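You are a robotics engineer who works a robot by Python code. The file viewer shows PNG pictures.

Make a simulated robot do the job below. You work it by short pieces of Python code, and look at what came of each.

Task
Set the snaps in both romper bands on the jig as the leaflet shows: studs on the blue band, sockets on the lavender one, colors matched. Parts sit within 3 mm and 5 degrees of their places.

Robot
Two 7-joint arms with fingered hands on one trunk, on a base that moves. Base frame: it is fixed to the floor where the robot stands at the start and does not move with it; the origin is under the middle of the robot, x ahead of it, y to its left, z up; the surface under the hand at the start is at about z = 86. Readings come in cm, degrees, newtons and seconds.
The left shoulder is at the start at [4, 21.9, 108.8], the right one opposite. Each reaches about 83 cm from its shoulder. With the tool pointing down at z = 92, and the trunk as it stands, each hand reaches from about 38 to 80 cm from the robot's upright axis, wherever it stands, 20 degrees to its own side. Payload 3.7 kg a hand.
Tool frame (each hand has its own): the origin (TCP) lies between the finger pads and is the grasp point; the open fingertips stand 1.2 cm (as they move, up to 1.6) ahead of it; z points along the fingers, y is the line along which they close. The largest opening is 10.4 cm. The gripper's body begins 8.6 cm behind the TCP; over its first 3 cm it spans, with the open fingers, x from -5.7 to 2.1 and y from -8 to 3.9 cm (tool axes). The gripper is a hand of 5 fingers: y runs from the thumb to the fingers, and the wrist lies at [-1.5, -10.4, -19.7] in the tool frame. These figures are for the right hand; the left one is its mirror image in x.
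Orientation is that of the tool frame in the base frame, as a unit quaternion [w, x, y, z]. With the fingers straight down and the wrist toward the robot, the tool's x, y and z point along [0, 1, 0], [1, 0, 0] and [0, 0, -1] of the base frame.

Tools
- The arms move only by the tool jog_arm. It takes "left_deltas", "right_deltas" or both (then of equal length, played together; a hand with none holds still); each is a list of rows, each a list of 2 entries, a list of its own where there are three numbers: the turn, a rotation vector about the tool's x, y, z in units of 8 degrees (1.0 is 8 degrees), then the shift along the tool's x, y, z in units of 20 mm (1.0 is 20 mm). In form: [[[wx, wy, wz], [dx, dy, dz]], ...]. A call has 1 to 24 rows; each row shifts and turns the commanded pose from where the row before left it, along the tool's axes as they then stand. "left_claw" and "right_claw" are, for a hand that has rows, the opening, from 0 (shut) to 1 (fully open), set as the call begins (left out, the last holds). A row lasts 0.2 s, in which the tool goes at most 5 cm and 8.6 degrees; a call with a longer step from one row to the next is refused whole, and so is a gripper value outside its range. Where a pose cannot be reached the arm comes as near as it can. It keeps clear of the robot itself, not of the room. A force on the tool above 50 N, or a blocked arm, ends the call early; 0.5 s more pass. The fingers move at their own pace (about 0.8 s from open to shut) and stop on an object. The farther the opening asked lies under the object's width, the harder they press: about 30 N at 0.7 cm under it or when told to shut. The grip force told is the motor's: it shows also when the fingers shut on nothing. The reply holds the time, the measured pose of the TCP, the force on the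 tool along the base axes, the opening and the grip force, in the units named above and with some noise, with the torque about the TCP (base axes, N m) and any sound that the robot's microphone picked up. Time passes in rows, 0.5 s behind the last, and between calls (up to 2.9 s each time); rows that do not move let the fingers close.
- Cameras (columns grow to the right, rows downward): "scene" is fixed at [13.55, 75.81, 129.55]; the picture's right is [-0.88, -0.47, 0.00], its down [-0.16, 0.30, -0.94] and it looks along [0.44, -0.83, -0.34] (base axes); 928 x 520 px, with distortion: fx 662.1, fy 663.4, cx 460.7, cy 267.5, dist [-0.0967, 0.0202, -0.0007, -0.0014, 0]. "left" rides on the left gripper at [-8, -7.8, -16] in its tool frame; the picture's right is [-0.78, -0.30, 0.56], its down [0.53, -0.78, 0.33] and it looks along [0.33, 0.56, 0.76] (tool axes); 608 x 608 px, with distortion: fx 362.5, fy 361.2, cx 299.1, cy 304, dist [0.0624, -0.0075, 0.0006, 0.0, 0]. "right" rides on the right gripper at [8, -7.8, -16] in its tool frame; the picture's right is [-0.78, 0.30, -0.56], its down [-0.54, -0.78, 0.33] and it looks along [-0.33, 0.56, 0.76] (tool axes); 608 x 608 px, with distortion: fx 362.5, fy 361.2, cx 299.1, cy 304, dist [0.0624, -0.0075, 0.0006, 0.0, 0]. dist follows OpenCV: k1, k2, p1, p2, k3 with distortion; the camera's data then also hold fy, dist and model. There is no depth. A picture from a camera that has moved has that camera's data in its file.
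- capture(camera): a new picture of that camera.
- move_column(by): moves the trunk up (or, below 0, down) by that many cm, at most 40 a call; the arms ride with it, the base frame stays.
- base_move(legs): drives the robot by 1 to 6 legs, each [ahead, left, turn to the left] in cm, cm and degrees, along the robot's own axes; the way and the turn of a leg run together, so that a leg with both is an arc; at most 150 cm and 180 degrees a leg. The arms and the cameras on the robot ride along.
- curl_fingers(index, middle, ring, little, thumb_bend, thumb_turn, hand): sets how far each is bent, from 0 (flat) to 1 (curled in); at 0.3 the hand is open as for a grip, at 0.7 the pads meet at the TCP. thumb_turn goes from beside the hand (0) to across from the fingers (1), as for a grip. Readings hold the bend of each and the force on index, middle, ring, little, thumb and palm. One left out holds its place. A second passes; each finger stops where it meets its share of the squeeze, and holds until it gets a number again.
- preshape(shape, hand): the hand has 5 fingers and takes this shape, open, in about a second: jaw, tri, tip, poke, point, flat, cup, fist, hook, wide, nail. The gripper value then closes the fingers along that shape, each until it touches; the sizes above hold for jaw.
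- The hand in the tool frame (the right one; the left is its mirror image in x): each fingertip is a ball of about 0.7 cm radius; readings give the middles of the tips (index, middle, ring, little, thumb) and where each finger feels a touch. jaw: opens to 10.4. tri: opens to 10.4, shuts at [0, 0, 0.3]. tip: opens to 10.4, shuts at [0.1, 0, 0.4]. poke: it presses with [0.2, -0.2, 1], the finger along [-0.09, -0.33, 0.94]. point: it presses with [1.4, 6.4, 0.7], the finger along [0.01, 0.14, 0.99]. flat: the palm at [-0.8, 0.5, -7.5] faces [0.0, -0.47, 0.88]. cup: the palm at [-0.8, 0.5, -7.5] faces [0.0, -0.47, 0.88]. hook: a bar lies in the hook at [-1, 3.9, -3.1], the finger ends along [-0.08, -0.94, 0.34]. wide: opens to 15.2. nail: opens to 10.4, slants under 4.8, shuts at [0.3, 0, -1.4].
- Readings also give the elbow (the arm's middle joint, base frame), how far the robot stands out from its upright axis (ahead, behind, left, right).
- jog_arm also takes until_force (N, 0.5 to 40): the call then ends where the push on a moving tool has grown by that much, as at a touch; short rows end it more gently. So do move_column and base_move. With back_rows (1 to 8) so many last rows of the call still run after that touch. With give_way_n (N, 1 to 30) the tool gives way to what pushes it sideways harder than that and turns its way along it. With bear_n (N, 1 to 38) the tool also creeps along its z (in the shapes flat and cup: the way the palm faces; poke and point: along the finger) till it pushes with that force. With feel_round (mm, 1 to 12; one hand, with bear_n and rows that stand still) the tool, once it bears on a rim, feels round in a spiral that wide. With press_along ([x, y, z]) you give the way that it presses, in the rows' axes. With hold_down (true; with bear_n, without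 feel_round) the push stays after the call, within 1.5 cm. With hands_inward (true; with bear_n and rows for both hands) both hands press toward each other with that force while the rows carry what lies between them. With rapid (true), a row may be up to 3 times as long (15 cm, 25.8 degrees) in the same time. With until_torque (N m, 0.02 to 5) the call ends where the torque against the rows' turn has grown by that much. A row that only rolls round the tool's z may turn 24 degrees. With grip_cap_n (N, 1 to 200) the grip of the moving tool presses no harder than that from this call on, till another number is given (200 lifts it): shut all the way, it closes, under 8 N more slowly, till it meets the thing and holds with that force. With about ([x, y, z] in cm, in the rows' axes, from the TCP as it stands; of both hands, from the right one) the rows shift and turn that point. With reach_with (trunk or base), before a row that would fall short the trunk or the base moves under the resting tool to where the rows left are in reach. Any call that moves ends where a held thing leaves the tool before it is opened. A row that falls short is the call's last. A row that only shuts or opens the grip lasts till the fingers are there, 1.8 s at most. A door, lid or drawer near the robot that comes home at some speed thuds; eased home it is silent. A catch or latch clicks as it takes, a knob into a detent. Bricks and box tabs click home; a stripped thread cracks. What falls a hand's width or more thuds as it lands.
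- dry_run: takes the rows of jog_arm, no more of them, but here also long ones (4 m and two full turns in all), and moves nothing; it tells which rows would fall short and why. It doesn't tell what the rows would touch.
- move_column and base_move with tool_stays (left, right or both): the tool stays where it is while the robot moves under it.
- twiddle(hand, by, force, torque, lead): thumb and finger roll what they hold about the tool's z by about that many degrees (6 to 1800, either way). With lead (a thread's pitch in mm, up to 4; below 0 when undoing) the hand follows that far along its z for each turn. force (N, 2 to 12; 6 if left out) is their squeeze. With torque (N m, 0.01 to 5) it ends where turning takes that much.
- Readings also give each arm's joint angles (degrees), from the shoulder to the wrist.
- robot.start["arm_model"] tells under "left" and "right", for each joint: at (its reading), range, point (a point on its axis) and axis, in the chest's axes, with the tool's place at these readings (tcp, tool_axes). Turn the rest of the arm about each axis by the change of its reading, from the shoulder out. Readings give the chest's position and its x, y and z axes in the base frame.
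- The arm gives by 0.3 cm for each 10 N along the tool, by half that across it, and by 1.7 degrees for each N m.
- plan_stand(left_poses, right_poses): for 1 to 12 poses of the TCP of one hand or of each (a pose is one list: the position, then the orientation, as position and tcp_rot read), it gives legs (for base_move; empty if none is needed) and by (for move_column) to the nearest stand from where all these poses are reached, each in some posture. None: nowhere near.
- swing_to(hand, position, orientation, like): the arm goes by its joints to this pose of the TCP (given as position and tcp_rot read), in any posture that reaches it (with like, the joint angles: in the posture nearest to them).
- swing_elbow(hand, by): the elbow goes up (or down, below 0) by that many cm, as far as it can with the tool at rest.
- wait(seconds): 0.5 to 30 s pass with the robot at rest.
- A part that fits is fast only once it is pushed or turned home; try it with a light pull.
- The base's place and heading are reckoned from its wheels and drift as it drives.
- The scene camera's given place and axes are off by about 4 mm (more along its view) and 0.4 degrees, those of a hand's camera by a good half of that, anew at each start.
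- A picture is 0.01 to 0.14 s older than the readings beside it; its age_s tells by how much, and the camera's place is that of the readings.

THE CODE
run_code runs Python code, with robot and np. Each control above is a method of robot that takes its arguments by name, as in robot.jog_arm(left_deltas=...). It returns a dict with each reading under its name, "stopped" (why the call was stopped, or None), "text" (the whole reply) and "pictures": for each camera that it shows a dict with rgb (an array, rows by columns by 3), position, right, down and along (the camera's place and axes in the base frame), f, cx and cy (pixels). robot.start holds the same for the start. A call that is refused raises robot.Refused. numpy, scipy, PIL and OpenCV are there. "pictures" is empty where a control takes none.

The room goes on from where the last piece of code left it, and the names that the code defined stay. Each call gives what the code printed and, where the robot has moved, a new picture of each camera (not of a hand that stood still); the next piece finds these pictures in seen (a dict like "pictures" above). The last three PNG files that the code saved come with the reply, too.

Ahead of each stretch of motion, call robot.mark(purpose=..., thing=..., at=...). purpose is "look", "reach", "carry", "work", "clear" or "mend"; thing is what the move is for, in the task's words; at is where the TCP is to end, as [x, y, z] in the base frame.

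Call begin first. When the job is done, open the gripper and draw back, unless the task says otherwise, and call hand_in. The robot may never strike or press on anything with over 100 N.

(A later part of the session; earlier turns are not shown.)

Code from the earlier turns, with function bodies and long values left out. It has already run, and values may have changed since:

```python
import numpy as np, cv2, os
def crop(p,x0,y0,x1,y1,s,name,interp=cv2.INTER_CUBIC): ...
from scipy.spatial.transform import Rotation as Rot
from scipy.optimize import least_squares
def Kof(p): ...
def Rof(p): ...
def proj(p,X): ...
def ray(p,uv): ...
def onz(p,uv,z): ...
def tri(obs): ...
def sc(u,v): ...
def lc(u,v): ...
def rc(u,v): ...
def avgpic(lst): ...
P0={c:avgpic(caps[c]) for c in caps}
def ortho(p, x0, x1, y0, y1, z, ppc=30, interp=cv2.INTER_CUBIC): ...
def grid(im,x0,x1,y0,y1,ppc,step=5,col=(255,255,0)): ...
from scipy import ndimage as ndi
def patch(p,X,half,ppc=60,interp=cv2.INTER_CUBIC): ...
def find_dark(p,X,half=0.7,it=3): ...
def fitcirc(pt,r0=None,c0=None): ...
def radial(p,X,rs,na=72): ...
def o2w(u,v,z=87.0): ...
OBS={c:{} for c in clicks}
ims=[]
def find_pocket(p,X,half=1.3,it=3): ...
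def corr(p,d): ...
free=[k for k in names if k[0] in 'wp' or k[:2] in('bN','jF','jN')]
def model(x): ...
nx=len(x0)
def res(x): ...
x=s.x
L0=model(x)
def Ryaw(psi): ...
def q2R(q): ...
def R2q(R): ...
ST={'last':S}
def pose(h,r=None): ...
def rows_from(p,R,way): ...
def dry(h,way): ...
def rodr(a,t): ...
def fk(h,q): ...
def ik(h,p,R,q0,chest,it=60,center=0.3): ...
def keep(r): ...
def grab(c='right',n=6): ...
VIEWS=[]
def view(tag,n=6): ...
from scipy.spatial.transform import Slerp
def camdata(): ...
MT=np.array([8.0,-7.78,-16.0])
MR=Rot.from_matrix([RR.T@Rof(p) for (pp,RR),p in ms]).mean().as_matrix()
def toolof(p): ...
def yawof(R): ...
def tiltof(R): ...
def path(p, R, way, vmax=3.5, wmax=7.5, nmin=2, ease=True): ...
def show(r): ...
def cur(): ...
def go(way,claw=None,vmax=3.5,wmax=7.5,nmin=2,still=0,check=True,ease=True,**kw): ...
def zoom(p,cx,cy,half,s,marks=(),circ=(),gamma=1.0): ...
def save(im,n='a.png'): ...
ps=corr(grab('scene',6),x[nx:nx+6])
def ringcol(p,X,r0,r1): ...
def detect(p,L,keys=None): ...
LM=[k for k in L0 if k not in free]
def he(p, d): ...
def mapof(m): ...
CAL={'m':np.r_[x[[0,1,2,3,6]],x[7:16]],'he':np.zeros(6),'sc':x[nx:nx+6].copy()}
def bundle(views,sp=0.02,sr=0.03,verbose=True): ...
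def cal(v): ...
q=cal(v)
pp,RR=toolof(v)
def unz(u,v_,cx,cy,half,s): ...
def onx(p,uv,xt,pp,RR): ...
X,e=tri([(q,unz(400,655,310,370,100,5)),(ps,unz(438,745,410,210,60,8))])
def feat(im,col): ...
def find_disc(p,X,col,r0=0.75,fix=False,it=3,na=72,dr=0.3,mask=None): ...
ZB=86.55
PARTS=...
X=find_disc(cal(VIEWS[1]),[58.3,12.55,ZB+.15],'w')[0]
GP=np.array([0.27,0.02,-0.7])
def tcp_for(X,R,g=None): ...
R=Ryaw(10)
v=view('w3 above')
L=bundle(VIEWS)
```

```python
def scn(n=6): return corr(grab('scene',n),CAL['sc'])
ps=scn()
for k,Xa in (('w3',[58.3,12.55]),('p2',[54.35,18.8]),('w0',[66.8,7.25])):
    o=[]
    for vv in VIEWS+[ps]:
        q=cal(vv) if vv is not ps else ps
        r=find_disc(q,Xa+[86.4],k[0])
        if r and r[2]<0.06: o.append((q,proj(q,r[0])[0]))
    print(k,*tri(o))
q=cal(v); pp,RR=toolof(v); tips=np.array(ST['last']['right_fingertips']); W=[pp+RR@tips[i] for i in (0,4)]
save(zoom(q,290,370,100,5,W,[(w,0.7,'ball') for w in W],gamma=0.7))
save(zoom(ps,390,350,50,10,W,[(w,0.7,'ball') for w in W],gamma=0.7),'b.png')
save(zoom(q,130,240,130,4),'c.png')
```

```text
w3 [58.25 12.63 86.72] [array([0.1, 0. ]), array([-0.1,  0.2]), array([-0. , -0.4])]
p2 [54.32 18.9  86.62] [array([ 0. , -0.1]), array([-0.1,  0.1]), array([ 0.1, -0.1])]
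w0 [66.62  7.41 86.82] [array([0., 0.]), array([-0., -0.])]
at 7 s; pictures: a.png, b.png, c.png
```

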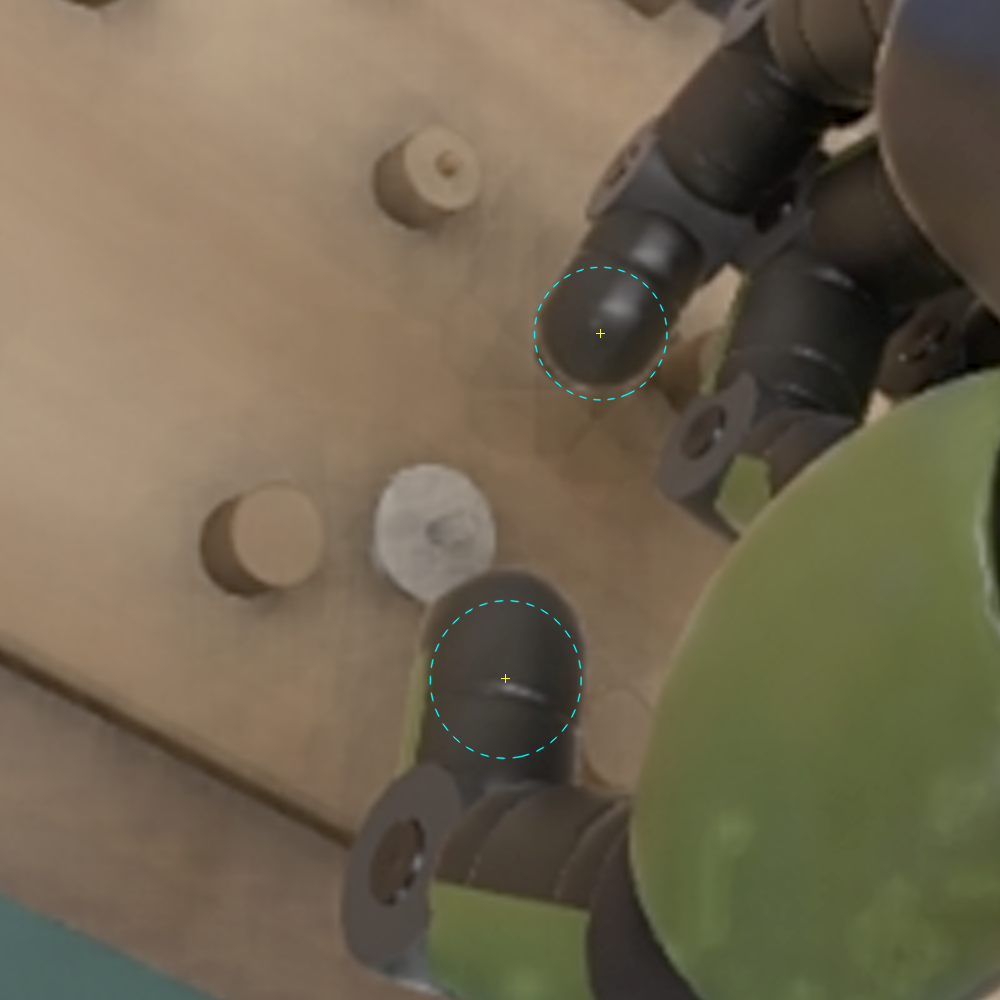

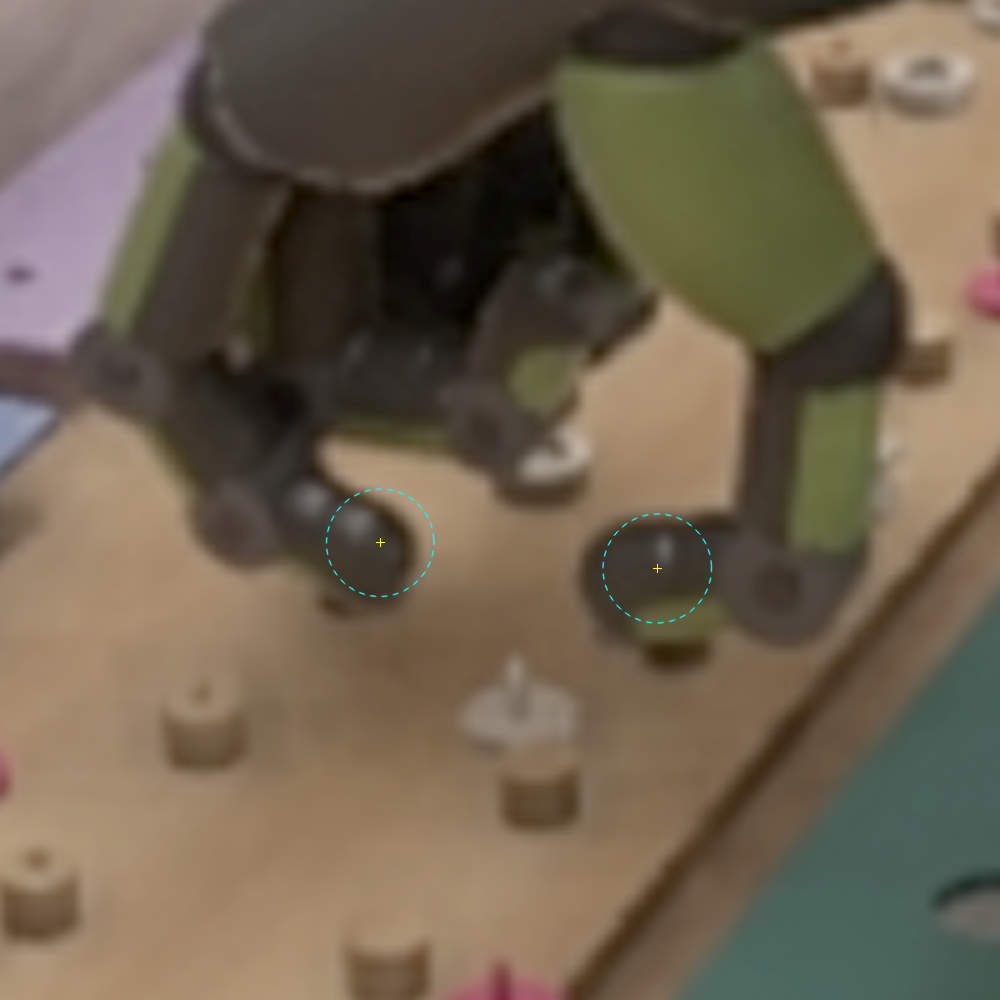

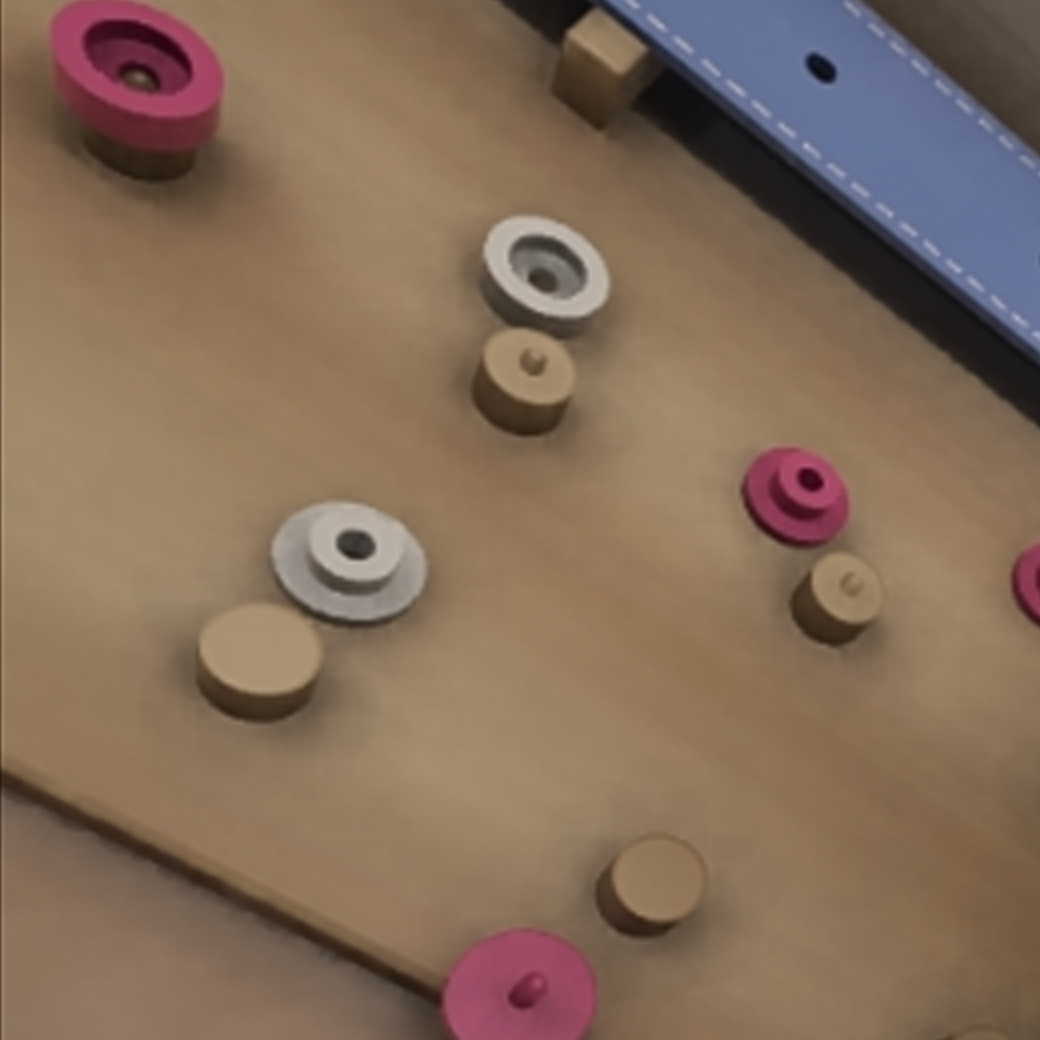

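```python
Z=[[0,0,0],[0,0,0]]
R=Ryaw(10); GP=np.array([0.27,0.12,-0.65])
tgt=tcp_for([58.25,12.63,ZB+0.4],R)
robot.mark(purpose='reach',thing='white snap cap',at=[float(a) for a in tgt-[0,0,.4]])
r=go([(tgt,R)],vmax=1.0,until_force=3)
r=keep(robot.jog_arm(right_deltas=[Z]*5,bear_n=3)); show(r)
v=view('w3 down'); q=cal(v); pp,RR=toolof(v); print(pp,yawof(RR),tiltof(RR))
tips=np.array(ST['last']['right_fingertips']); W=[pp+RR@tips[i] for i in (0,4)]
save(zoom(q,290,370,100,5,W,[(w,0.7,'ball') for w in W],gamma=0.7)); ps=scn()
save(zoom(ps,390,360,50,10,W,[(w,0.7,'ball') for w in W],gamma=0.7),'b.png')
```

```text
t 8.1 pos [58.23, 12.34, 86.21] F [-0.3, -0.2, 0.3] M [-0.01, 0.0, -0.03] open 2.3 grip 0.0 ff [0.0, 0.0, 0.0, 0.1, 0.0, 0.0] tips [0.32, 1.95, -1.26] [0.19, -1.92, -1.46] q [75.1, 36.9, -75.3, 101.3, -133.2, 79.7, -118.0] stopped None
    right joints allow a turn about the tool's z of : [130.0, -40.0]
t 9.3 pos [58.25, 12.42, 86.1] F [0.7, -1.6, 2.4] M [0.02, -0.08, -0.01] open 2.34 grip 0.1 ff [2.3, 0.0, 0.0, 0.0, 0.0, 0.1] tips [0.13, 1.84, -1.38] [0.19, -1.92, -1.46] q [74.8, 36.9, -75.4, 101.2, -133.5, 79.3, -117.9] stopped None
    right_mean force : [0.3, -0.36, 1.71]
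    right_touch : [[0.56, 1.37, -0.71], None, None, None, None]
    right joints allow a turn about the tool's z of : [130.0, -40.0]
[58.31 12.4  85.95] 9.609396749649143 [0.16 0.08]
at 9 s; pictures: scene, right, a.png, b.png
```

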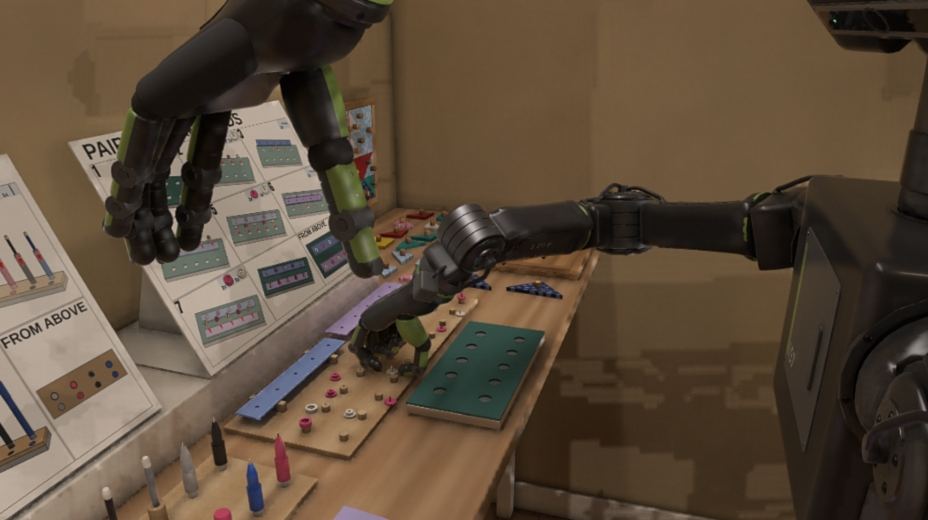

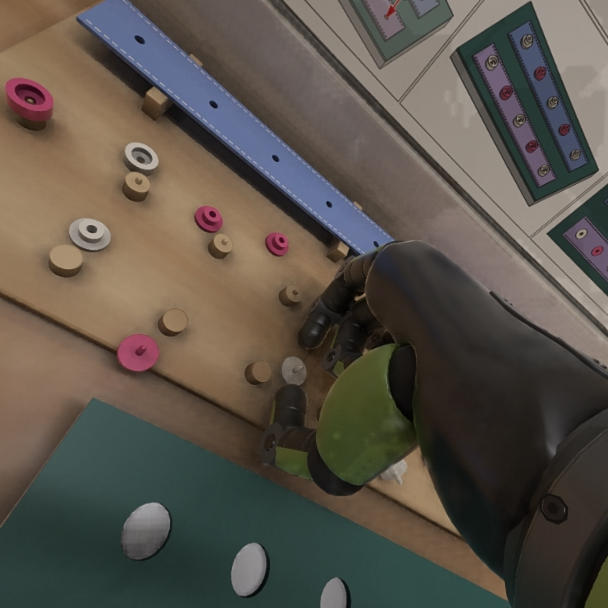

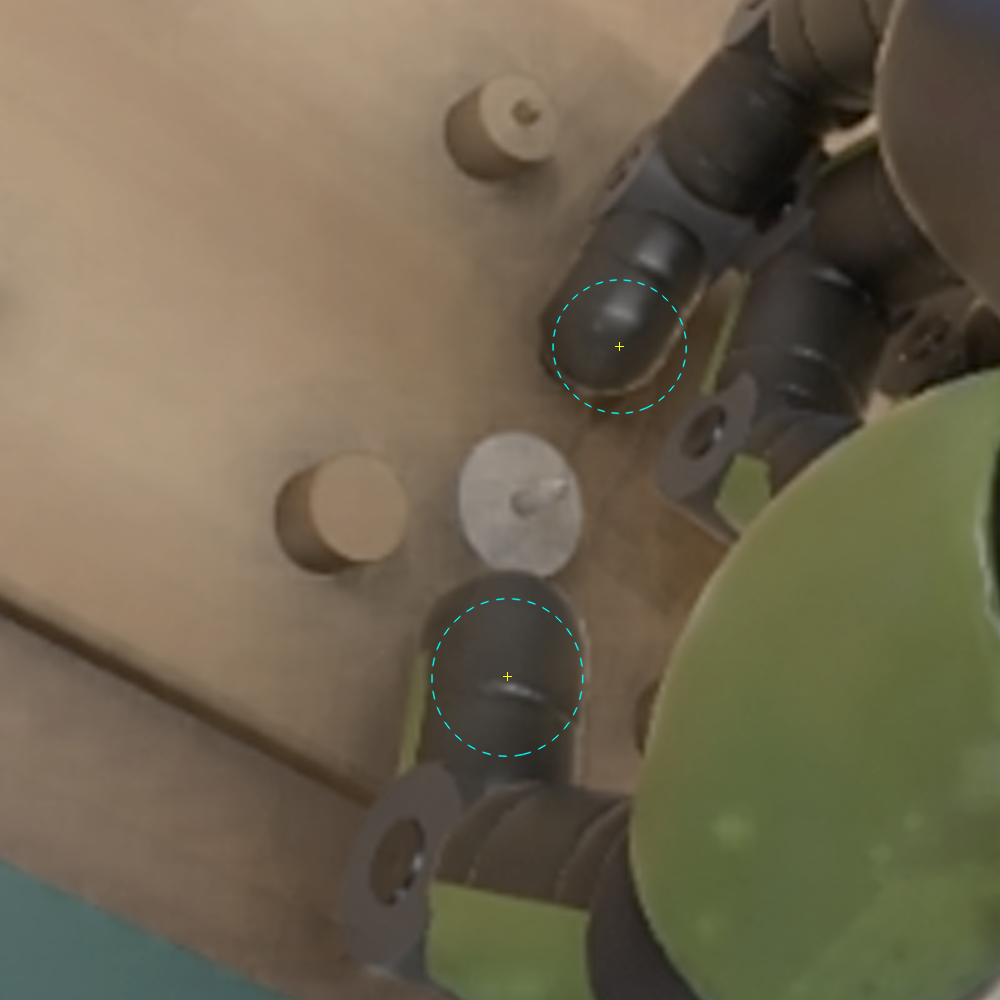

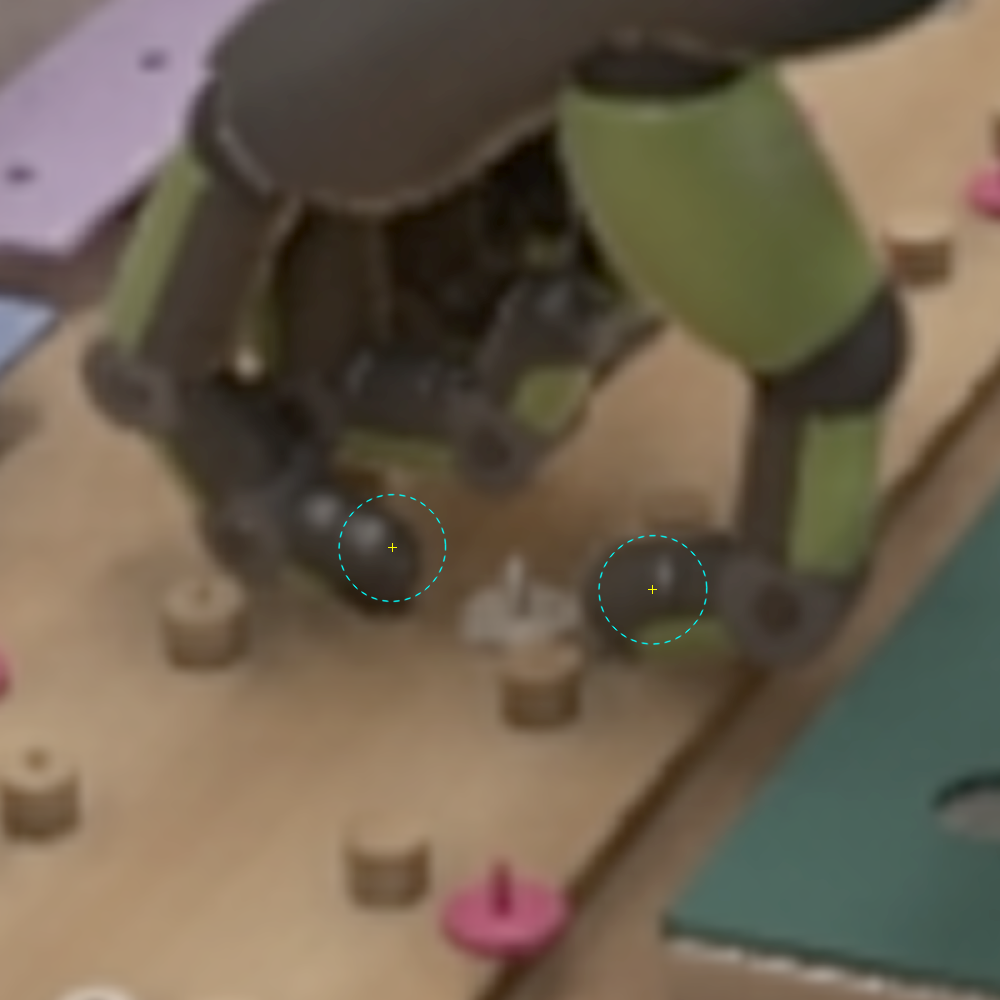

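```python
print(find_disc(q,[58.25,12.63,86.72],'w'), RR.T@(find_disc(q,[58.25,12.63,86.72],'w')[0]-pp))
r=keep(robot.jog_arm(right_deltas=[Z]*6,bear_n=3,right_claw=0,grip_cap_n=5)); show(r)
def look(tag,n=6,scene=True,half=70,s=7,gamma=0.75):
    global v,q,pp,RR,ps
    v=view(tag,n); q=cal(v); pp,RR=toolof(v); print('tool',pp,round(yawof(RR),2),tiltof(RR))
    a=zoom(q,298,365,half,s,gamma=gamma)
    if scene:
        ps=scn(n); u=proj(ps,pp+RR@[0.27,0,-0.7])[0]; b=zoom(ps,u[0],u[1],35,2*half*s/70,gamma=gamma)
        a=np.hstack([a,b[:a.shape[0]]])
    save(a)
look('w3 shut',half=55,s=7)
```

```text
(array([58.25, 12.68, 86.72]), np.float64(0.75), np.float64(0.008), 60) [ 0.29 -0.01 -0.76]
t 11.0 pos [58.24, 12.55, 86.21] F [0.0, -0.6, 4.1] M [0.04, 0.01, -0.01] open 0.98 grip 5.1 ff [5.0, 0.0, 0.0, 0.0, 5.9, 0.1] tips [0.44, 1.02, -1.39] [0.33, -1.39, -1.5] q [74.8, 36.9, -75.4, 101.2, -133.4, 79.3, -117.9] stopped None
    right_mean force : [0.49, -0.23, 3.32]
    right_touch : [[0.39, 0.62, -0.85], None, None, None, [0.25, -0.92, -0.86]]
    right joints allow a turn about the tool's z of : [130.0, -40.0]
tool [58.25 12.42 85.99] 9.64 [0.1  0.06]
at 11 s; pictures: scene, right, a.png
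```

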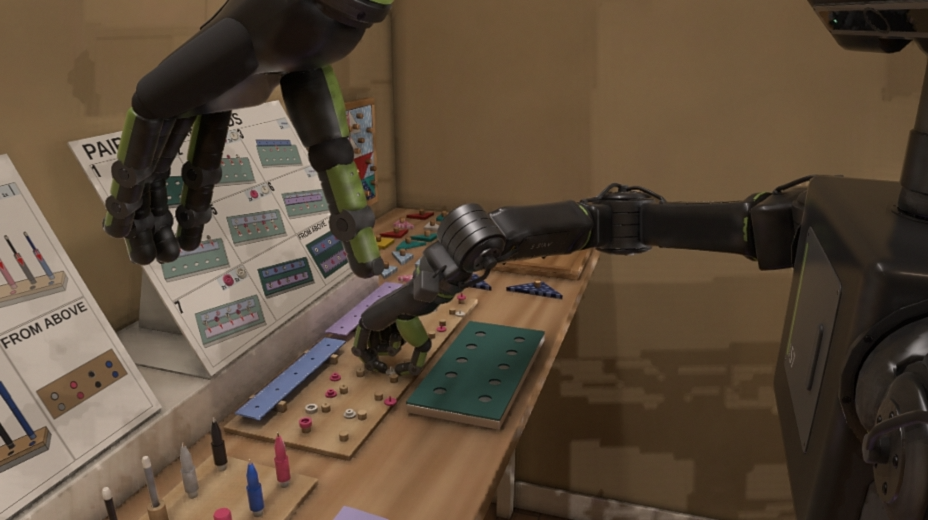

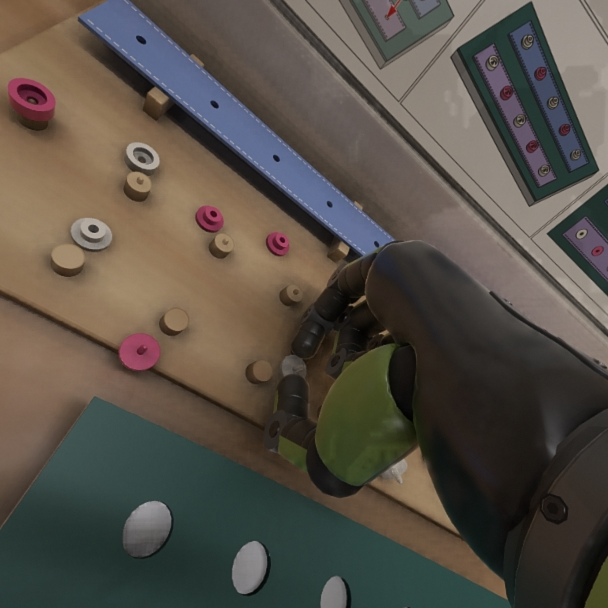

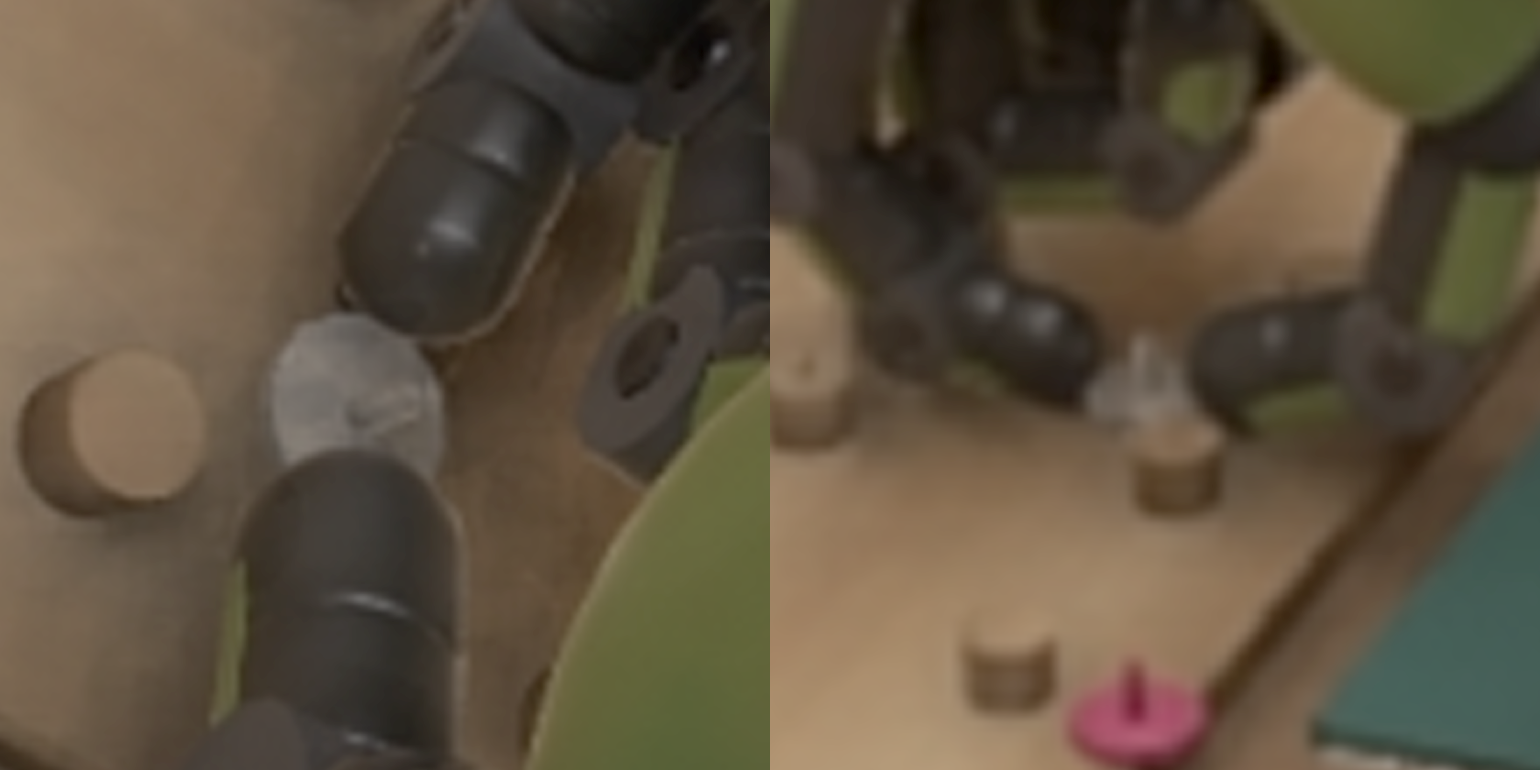

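```python
v['obs']=detect(q,L,LM)
ZJ=CAL['m'][2]; CAPG=np.array([0.32,-0.12,-0.66])   # cap underside centre in the tool frame (first guess)
R=Ryaw(10); tgt=tcp_for([L['F0'][0],L['F0'][1],ZJ+1.0],R,CAPG)
robot.mark(purpose='carry',thing='white snap cap',at=[float(a) for a in tgt-[0,0,1]])
def carry(tgt,R,up=2.4,hop=0.8,vmax=3.0,claw=None,**kw):
    p,Rc=cur(); zt=max(p[2]+up,tgt[2]+hop)
    lift=[(p+[0,0,d],Rc) for d in np.arange(0.8,min(up,1.7),0.8)]
    p1=lift[-1][0]; dxy=np.r_[(tgt-p1)[:2],0]; n=np.linalg.norm(dxy); e=dxy/max(n,1e-6); k=min(1.0,n/3)
    sl=Slerp([0,1],Rot.from_matrix([Rc,R]))
    a=p1+e*k; a[2]=zt; b=tgt-e*k; b[2]=zt
    rest=path(p1,Rc,[(a,sl(0.08).as_matrix()),(b,sl(0.92).as_matrix()),(tgt,R)],vmax,7.5)
    rows=rows_from(p,Rc,lift+rest)
    t=robot.dry_run(right_deltas=rows)['text']
    if 'every row is in reach' not in t: raise RuntimeError(t)
    if claw is not None: kw['right_claw']=claw
    r=keep(robot.jog_arm(right_deltas=rows,**kw)); show(r); return r
r=carry(tgt,R)
look('F0 above',half=55)
v['obs']=detect(q,L,LM); print(v['obs'].keys())
```

```text
t 12.8 pos [49.79, 14.36, 87.42] F [-0.5, -0.3, -0.5] M [-0.01, -0.02, 0.0] open 0.88 grip 5.0 ff [4.4, 0.0, 0.0, 0.0, 6.5, 0.1] tips [0.28, 1.06, -1.42] [0.33, -1.39, -1.5] q [75.5, 36.8, -76.1, 117.9, -133.8, 90.8, -105.8] stopped None
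    right_touch : [[0.13, 0.65, -0.91], None, None, None, [0.28, -0.88, -0.91]]
    right joints allow a turn about the tool's z of : [300.0, -50.0]
tool [49.9  14.43 87.59] 10.09 [-0.25 -0.27]
dict_keys(['b0', 'b1', 'b2', 'b3', 'b4', 'l0', 'l1', 'l2', 'N0', 'N1', 'N2'])
at 13 s; pictures: scene, right, a.png
```

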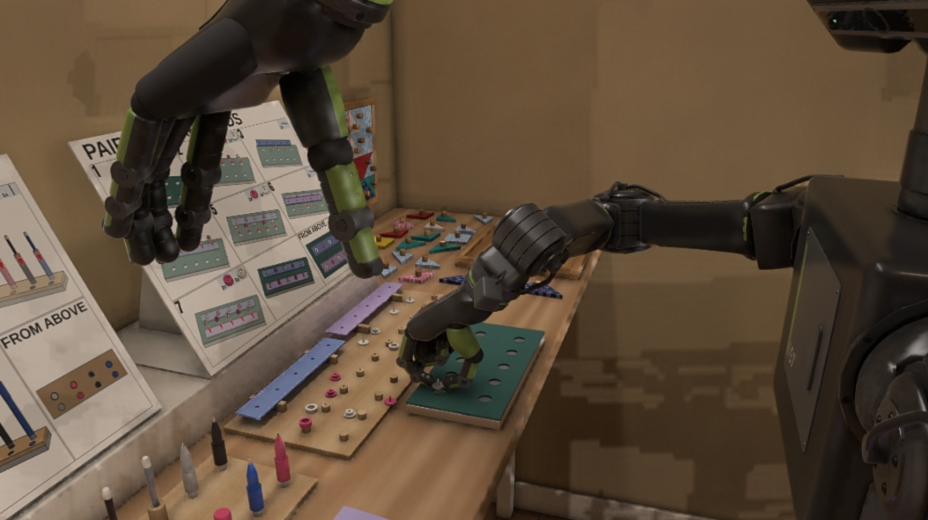

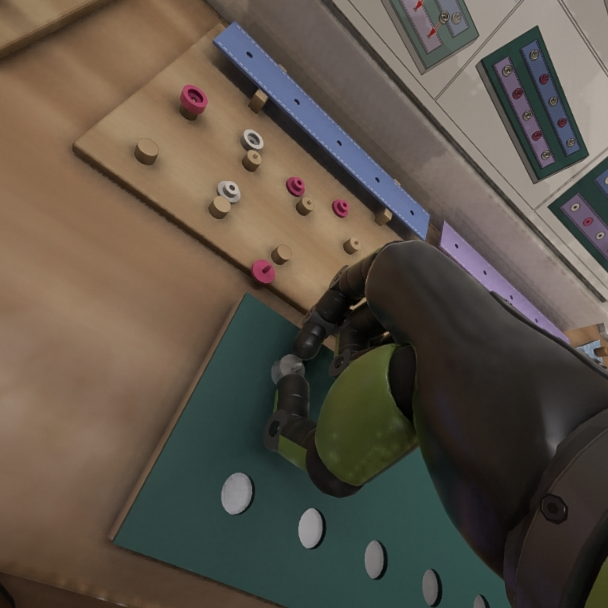

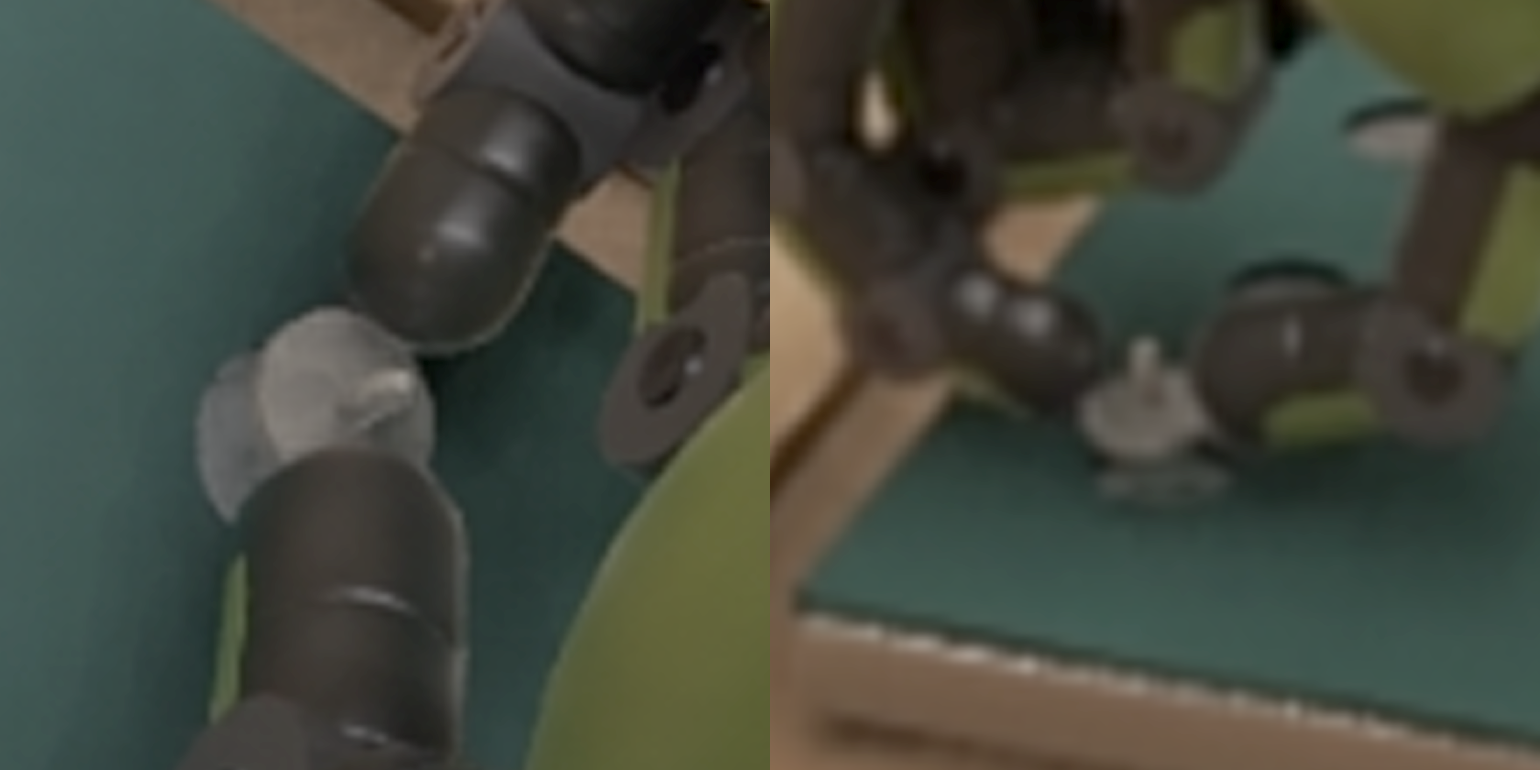

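```python
L=bundle(VIEWS); q=cal(v); ps=corr(ps,np.zeros(6)); 
for k_ in ('position','right','down','along'): ps[k_]=corr(P0['scene'],CAL['sc'])[k_]
ZJ=CAL['m'][2]
ims=[]
for vv,k in ((VIEWS[2],'F0'),(VIEWS[2],'F1'),(VIEWS[2],'F2'),(v,'N0'),(v,'N2')):
    im,_,_,_=patch(cal(vv),[L[k][0],L[k][1],ZJ],1.2,125); im=(255*(np.clip(im,0,255)/255)**0.6).astype(np.uint8)
    cv2.circle(im,(150*16-8,150*16-8),int(0.8*125*16),(255,255,0),1,cv2.LINE_AA,4); ims.append(im)
save(np.hstack(ims),'b.png')
save(zoom(q,288,370,25,20,gamma=0.7),'a.png')
```

```text
Traceback (most recent call last):
  File "code24", line 2, in <module>
    L=bundle(VIEWS); q=cal(v); ps=corr(ps,np.zeros(6));
  File "code17", line 51, in bundle
    s=least_squares(f,z0,loss='soft_l1',f_scale=2.0); z=s.x; sd=np.sqrt(np.diag(np.linalg.inv(s.jac.T@s.jac)))
  File "code17", line 44, in f
    d=z[26+6*i:32+6*i]; q=corr(he(v,z[14:20]),d); ks=list(v['obs'])
                                                          ~^^^^^^^
KeyError: 'obs'
at 13 s; pictures: none, as the robot has not moved
```

```python
for vv in VIEWS:
    if 'obs' not in vv: vv['obs']=detect(cal(vv),L,LM)
L=bundle(VIEWS); q=cal(v)
for k_ in ('position','right','down','along'): ps[k_]=corr(P0['scene'],CAL['sc'])[k_]
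ZJ=CAL['m'][2]
ims=[]
for vv,k in ((VIEWS[2],'F0'),(VIEWS[2],'F1'),(VIEWS[2],'F2'),(v,'N0'),(v,'N2')):
    im,_,_,_=patch(cal(vv),[L[k][0],L[k][1],ZJ],1.2,125); im=(255*(np.clip(im,0,255)/255)**0.6).astype(np.uint8)
    cv2.circle(im,(150*16-8,150*16-8),int(0.8*125*16),(255,255,0),1,cv2.LINE_AA,4); ims.append(im)
save(np.hstack(ims),'b.png')
save(zoom(q,288,370,25,20,gamma=0.7),'a.png')
```

```text
rms 1.1111451812891278
map [4.225, 87.874, 87.21, 5.84, 0.08, 67.815, 20.576, 0.168, 72.586, -1.645, 0.167, 48.506, 5.811, 0.166] 
 sd [0.006, 0.196, 0.198, 0.011, 0.02, 0.175, 0.158, 0.003, 0.191, 0.168, 0.003, 0.18, 0.151, 0.003]
he [-0.067, 0.259, -0.104, -0.065, -0.327, -0.406] [0.148, 0.173, 0.191, 0.058, 0.039, 0.15]
scene [ 0.31  0.15 -0.34  0.29 -0.02  0.29]
over 17 [0.005, -0.011, 0.03, -0.039, -0.016, 0.008]
mid 9 [-0.002, 0.019, -0.054, 0.024, 0.021, 0.01]
w3 above 5 [0.102, 0.022, -0.026, 0.011, -0.01, 0.03]
w3 down 5 [-0.035, -0.023, 0.077, -0.014, -0.003, -0.017]
w3 shut 5 [-0.037, -0.023, 0.063, -0.017, -0.001, -0.009]
F0 above 11 [0.013, 0.014, -0.188, 0.023, 0.011, -0.014]
at 13 s; pictures: b.png, a.png
```

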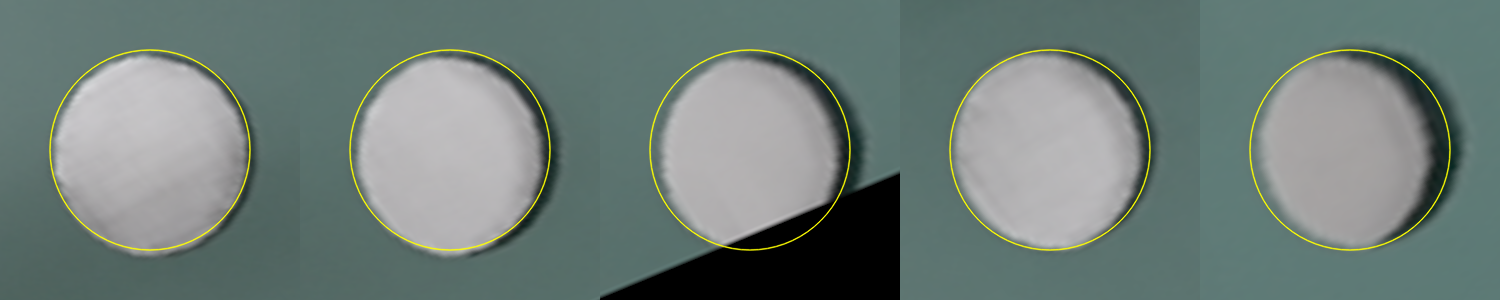

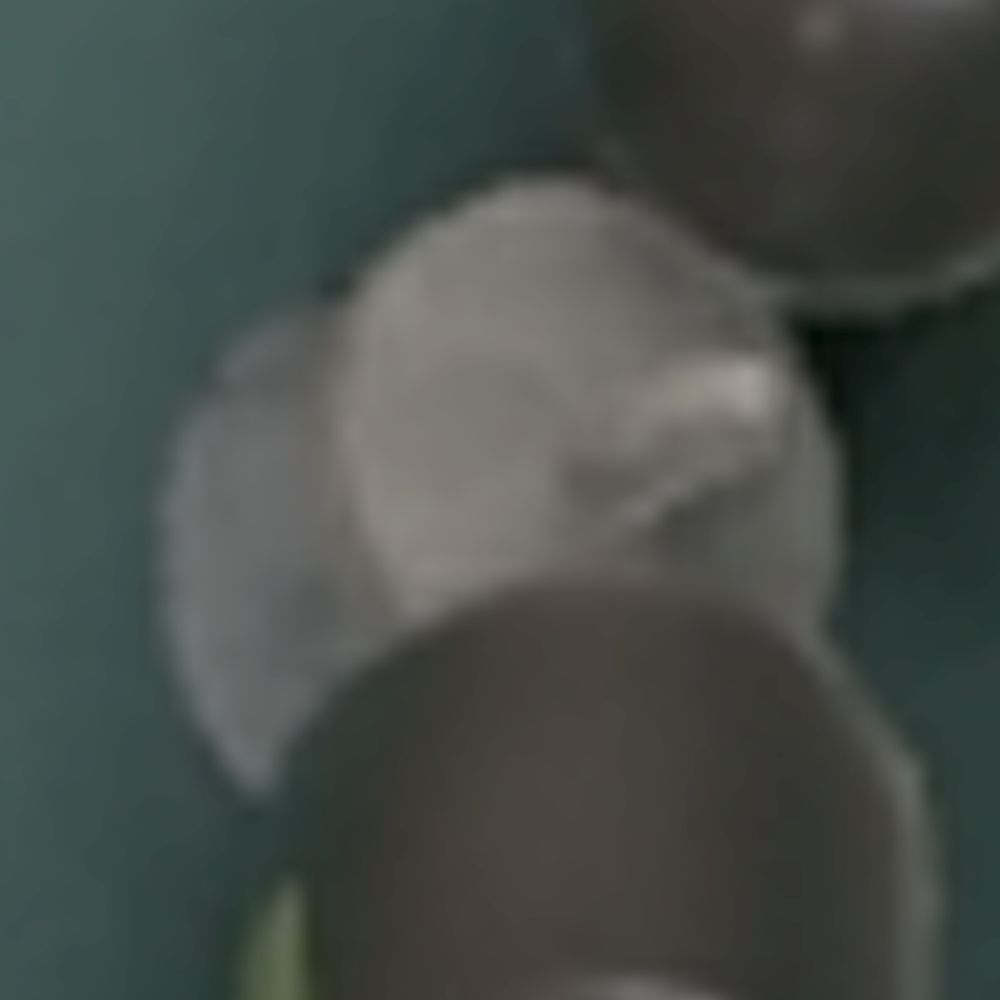

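```python
def samp(img,uv):
    sh=uv.shape[:-1]; u=uv.reshape(-1,2).astype(np.float32)
    return np.stack([ndi.map_coordinates(img[...,c],[u[:,1],u[:,0]],order=1,mode='nearest') for c in range(3)],-1).reshape(sh+(3,))
FE={'lum':lambda c:c.mean(-1),'R':lambda c:c[...,0],'B':lambda c:c[...,2],'green':lambda c:c[...,1]-c[...,0],'pink':lambda c:c[...,0]-c[...,1],'nR':lambda c:-c[...,0],'dark':lambda c:-c.mean(-1),'BR':lambda c:c[...,2]-c[...,0],'nG':lambda c:-c[...,1]}
def measure(p,X,T,N,fe,test=None,rng=2.5,minst=2.0):
    # X points, T tangents, N outward directions (3D); the feature falls from inside to outside
    img=p['rgb'].astype(np.float32); h,w=img.shape[:2]
    u=proj(p,X); t=proj(p,X+0.01*T)-u; t/=np.linalg.norm(t,axis=1,keepdims=True)+1e-12
    n=np.c_[-t[:,1],t[:,0]]; n*=np.sign(((proj(p,X+0.01*N)-u)*n).sum(1))[:,None]
    s=np.arange(-rng-2.5,rng+2.51,0.125)
    C=np.mean([samp(img,u[:,None]+s[None,:,None]*n[:,None]+k*t[:,None]) for k in (-.6,0,.6)],0)
    g=-ndi.gaussian_filter1d(FE[fe](C),4,axis=1,order=1,mode='nearest')*8
    g2=np.where(np.abs(s)<=rng,g,-1e9); i=g2.argmax(1); ar=np.arange(len(i)); st=g[ar,i]
    a,b,c=g[ar,i-1],g[ar,i],g[ar,i+1]; off=np.clip(0.5*(a-c)/np.minimum(a-2*b+c,-1e-9),-1,1)
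    sm=s[i]+off*0.125
    ok=(np.abs(s[i])<rng-0.1)&(st>minst)&(u[:,0]>6)&(u[:,1]>6)&(u[:,0]<w-7)&(u[:,1]<h-7)&((X-p['position'])@p['along']>5)
    if test is not None: ok&=test(C[ar,np.clip(i-18,0,len(s)-1)],C[ar,np.clip(i+18,0,len(s)-1)])
    return u+sm[:,None]*n,n,ok
HM=np.zeros((608,608),np.uint8)
cv2.fillPoly(HM,[np.array([[608,350],[500,283],[460,258],[415,235],[378,237],[335,262],[300,310],[293,345],[306,366],[306,380],[275,378],[255,430],[258,470],[305,487],[335,502],[368,495],[385,470],[413,452],[440,515],[495,580],[500,608],[608,608]])],1)
def notmask(u,M=None):
    M=HM if M is None else M; i=np.clip(np.round(u).astype(int),0,607); return M[i[:,1],i[:,0]]==0
isgreen=lambda c:(c[:,1]>c[:,0]+7)&(c[:,2]>c[:,0]+3)
isgrey=lambda c:(np.abs(c[:,1]-c[:,0])<12)&(np.abs(c[:,2]-c[:,0])<22)&(c[:,0]>65)
iswood=lambda c:(c[:,0]>c[:,2]+15)&(c[:,0]>c[:,1]+8)&(c[:,0]>55)
# geometry: x, y, yaw, top z, gap, half length, half width, pocket radius, depth
J=np.array([48.35,5.95,0.164,87.3,5.8,12.2,5.75,0.8,0.17]); PITCH=4.2
def juv(J): return np.array([np.sin(J[2]),-np.cos(J[2]),0]),np.array([np.cos(J[2]),np.sin(J[2]),0])
def pocket(k,Jx=None):
    Jx=J if Jx is None else Jx; u,w=juv(Jx); return np.r_[Jx[:2],Jx[3]]+(int(k[1])-2)*PITCH*u+(1 if k[0]=='F' else -1)*Jx[4]/2*w
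EMPTY=[a+str(i) for a in 'FN' for i in range(5)]
def jig_edges(Jx,campos,empty):
    out=[]; u,w=juv(Jx); c=np.r_[Jx[:2],Jx[3]]
    an=np.arange(40)*2*np.pi/40; N=np.c_[np.cos(an),np.sin(an),0*an]; T=np.c_[-np.sin(an),np.cos(an),0*an]
    for k in empty:
        X=pocket(k,Jx)+Jx[7]*N; d=campos-pocket(k,Jx); cs=N[:,:2]@d[:2]/np.linalg.norm(d[:2])
        X=X-np.outer(cs<0,[0,0,Jx[8]]); out.append(('p',k,X,T,N,np.abs(cs)>0.25))
    for nm,n_,t_,hn,ht in (('far',w,u,Jx[6],Jx[5]),('near',-w,u,Jx[6],Jx[5]),('right',u,w,Jx[5],Jx[6]),('left',-u,w,Jx[5],Jx[6])):
        s=np.linspace(-.96,.96,40 if nm in('far','near') else 24); X=c+n_*hn+np.outer(s*ht,t_)
        vis=(campos-c-n_*hn)@n_>0
        if vis: X=X-[0,0,Jx[8]]
        out.append(('e',nm,X,np.tile(t_,(len(s),1)),np.tile(n_,(len(s),1)),np.ones(len(s),bool)))
    return out
def jig_measure(q,Jx,empty,rng,mask=None):
    M=[]
    for ty,k,X,T,N,use in jig_edges(Jx,q['position'],empty):
        if ty=='p': m,n,ok=measure(q,X,T,N,'R',lambda a,b:isgrey(a)&(b[:,0]<0.7*a[:,0])&(b[:,1]>b[:,0]+2),rng)
        else: m,n,ok=measure(q,X,T,N,'nR',lambda a,b:isgreen(a)&iswood(b),rng)
        ok&=use
        if q['rgb'].shape[1]==608: ok&=notmask(m,mask)
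        M.append((m,n,ok))
    return M
def jig_res(q,Jx,empty,M,campos):
    E=jig_edges(Jx,campos,empty); X=np.vstack([e[2][m[2]] for e,m in zip(E,M)])
    if len(X)==0: return np.zeros(0)
    return ((proj(q,X)-np.vstack([m[0][m[2]] for m in M]))*np.vstack([m[1][m[2]] for m in M])).sum(1)
for vv in VIEWS: vv['empty']=list(EMPTY)
VIEWS[-1]['empty']=[k for k in EMPTY if k!='F0']
def bundle2(views,rng=2.5,sp=0.07,sr=0.1,verbose=True):
    global J
    nv=len(views); Ms=[jig_measure(cal(v),J,v['empty'],rng,v.get('mask')) for v in views]; cps=[cal(v)['position'] for v in views]
    m0=CAL['m']; z0=np.r_[J,m0[1],m0[5:11],CAL['he'],np.concatenate([v.get('d',np.zeros(6)) for v in views])]
    def f(z):
        m=np.r_[PITCH,z[9],z[3],z[4],z[8]/2,z[10:16],z[:3]]; Lx=mapof(m); out=[]
        for i,v in enumerate(views):
            d=z[22+6*i:28+6*i]; q=corr(he(v,z[16:22]),d); ks=[k for k in v['obs'] if k[0] in 'bl']
            if ks: out.append(((proj(q,[Lx[k] for k in ks])-np.array([v['obs'][k] for k in ks]))/0.2).ravel())
            out.append(jig_res(q,z[:9],v['empty'],Ms[i],cps[i])/0.35)
            out.append(d/np.r_[[sp]*3,[sr]*3])
        out.append(z[16:22]/0.2); return np.concatenate(out)
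    s=least_squares(f,z0,loss='soft_l1',f_scale=1.5); z=s.x; sd=np.sqrt(np.diag(np.linalg.inv(s.jac.T@s.jac)))
    J=z[:9].copy(); CAL['m']=np.r_[PITCH,z[9],z[3],z[4],z[8]/2,z[10:16],z[:3]]; CAL['he']=z[16:22]
    for i,v in enumerate(views): v['d']=z[22+6*i:28+6*i]
    if verbose:
        print('rms',np.sqrt(np.mean(s.fun**2)),'J',np.round(J,3).tolist(),'sd',np.round(sd[:9],3).tolist(),'bands',np.round(z[9:16],3).tolist()); print('he',np.round(z[16:22],3).tolist(),np.round(sd[16:22],3).tolist())
        for v,M in zip(views,Ms): print(v['tag'],sum(m[2].sum() for m in M),np.round(v['d'],3).tolist())
    return mapof(CAL['m'])
J[:4]=[CAL['m'][11],CAL['m'][12],CAL['m'][13],CAL['m'][2]]
L=bundle2(VIEWS,4,verbose=False); L=bundle2(VIEWS,2)
q=cal(v); im=cv2.resize(q['rgb'],None,fx=2,fy=2,interpolation=cv2.INTER_CUBIC)
for e,(m,n,ok) in zip(jig_edges(J,q['position'],v['empty']),jig_measure(q,J,v['empty'],2)):
    for a in m[ok]: cv2.circle(im,(int(a[0]*2+.5),int(a[1]*2+.5)),1,(255,255,0),-1)
save(im)
```

```text
rms 0.4742544108240666 J [48.094, 5.972, 0.16, 87.342, 5.802, 12.202, 5.808, 0.796, 0.279] sd [0.201, 0.201, 0.003, 0.203, 0.004, 0.003, 0.003, 0.001, 0.006] bands [87.892, 67.427, 20.559, 0.16, 72.017, -1.589, 0.16]
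he [0.057, 0.026, 0.0, -0.036, -0.236, -0.061] [0.199, 0.192, 0.2, 0.081, 0.053, 0.194]
over 385 [-0.015, -0.058, 0.002, -0.048, 0.027, -0.007]
mid 240 [-0.068, -0.003, -0.064, 0.077, -0.004, 0.009]
w3 above 144 [0.077, 0.017, 0.023, 0.008, 0.014, 0.034]
w3 down 125 [0.01, -0.004, 0.071, -0.028, -0.019, -0.014]
w3 shut 126 [0.006, -0.002, 0.055, -0.037, -0.024, -0.0]
F0 above 166 [-0.007, 0.048, -0.113, -0.011, -0.0, -0.006]
at 13 s; pictures: a.png
```

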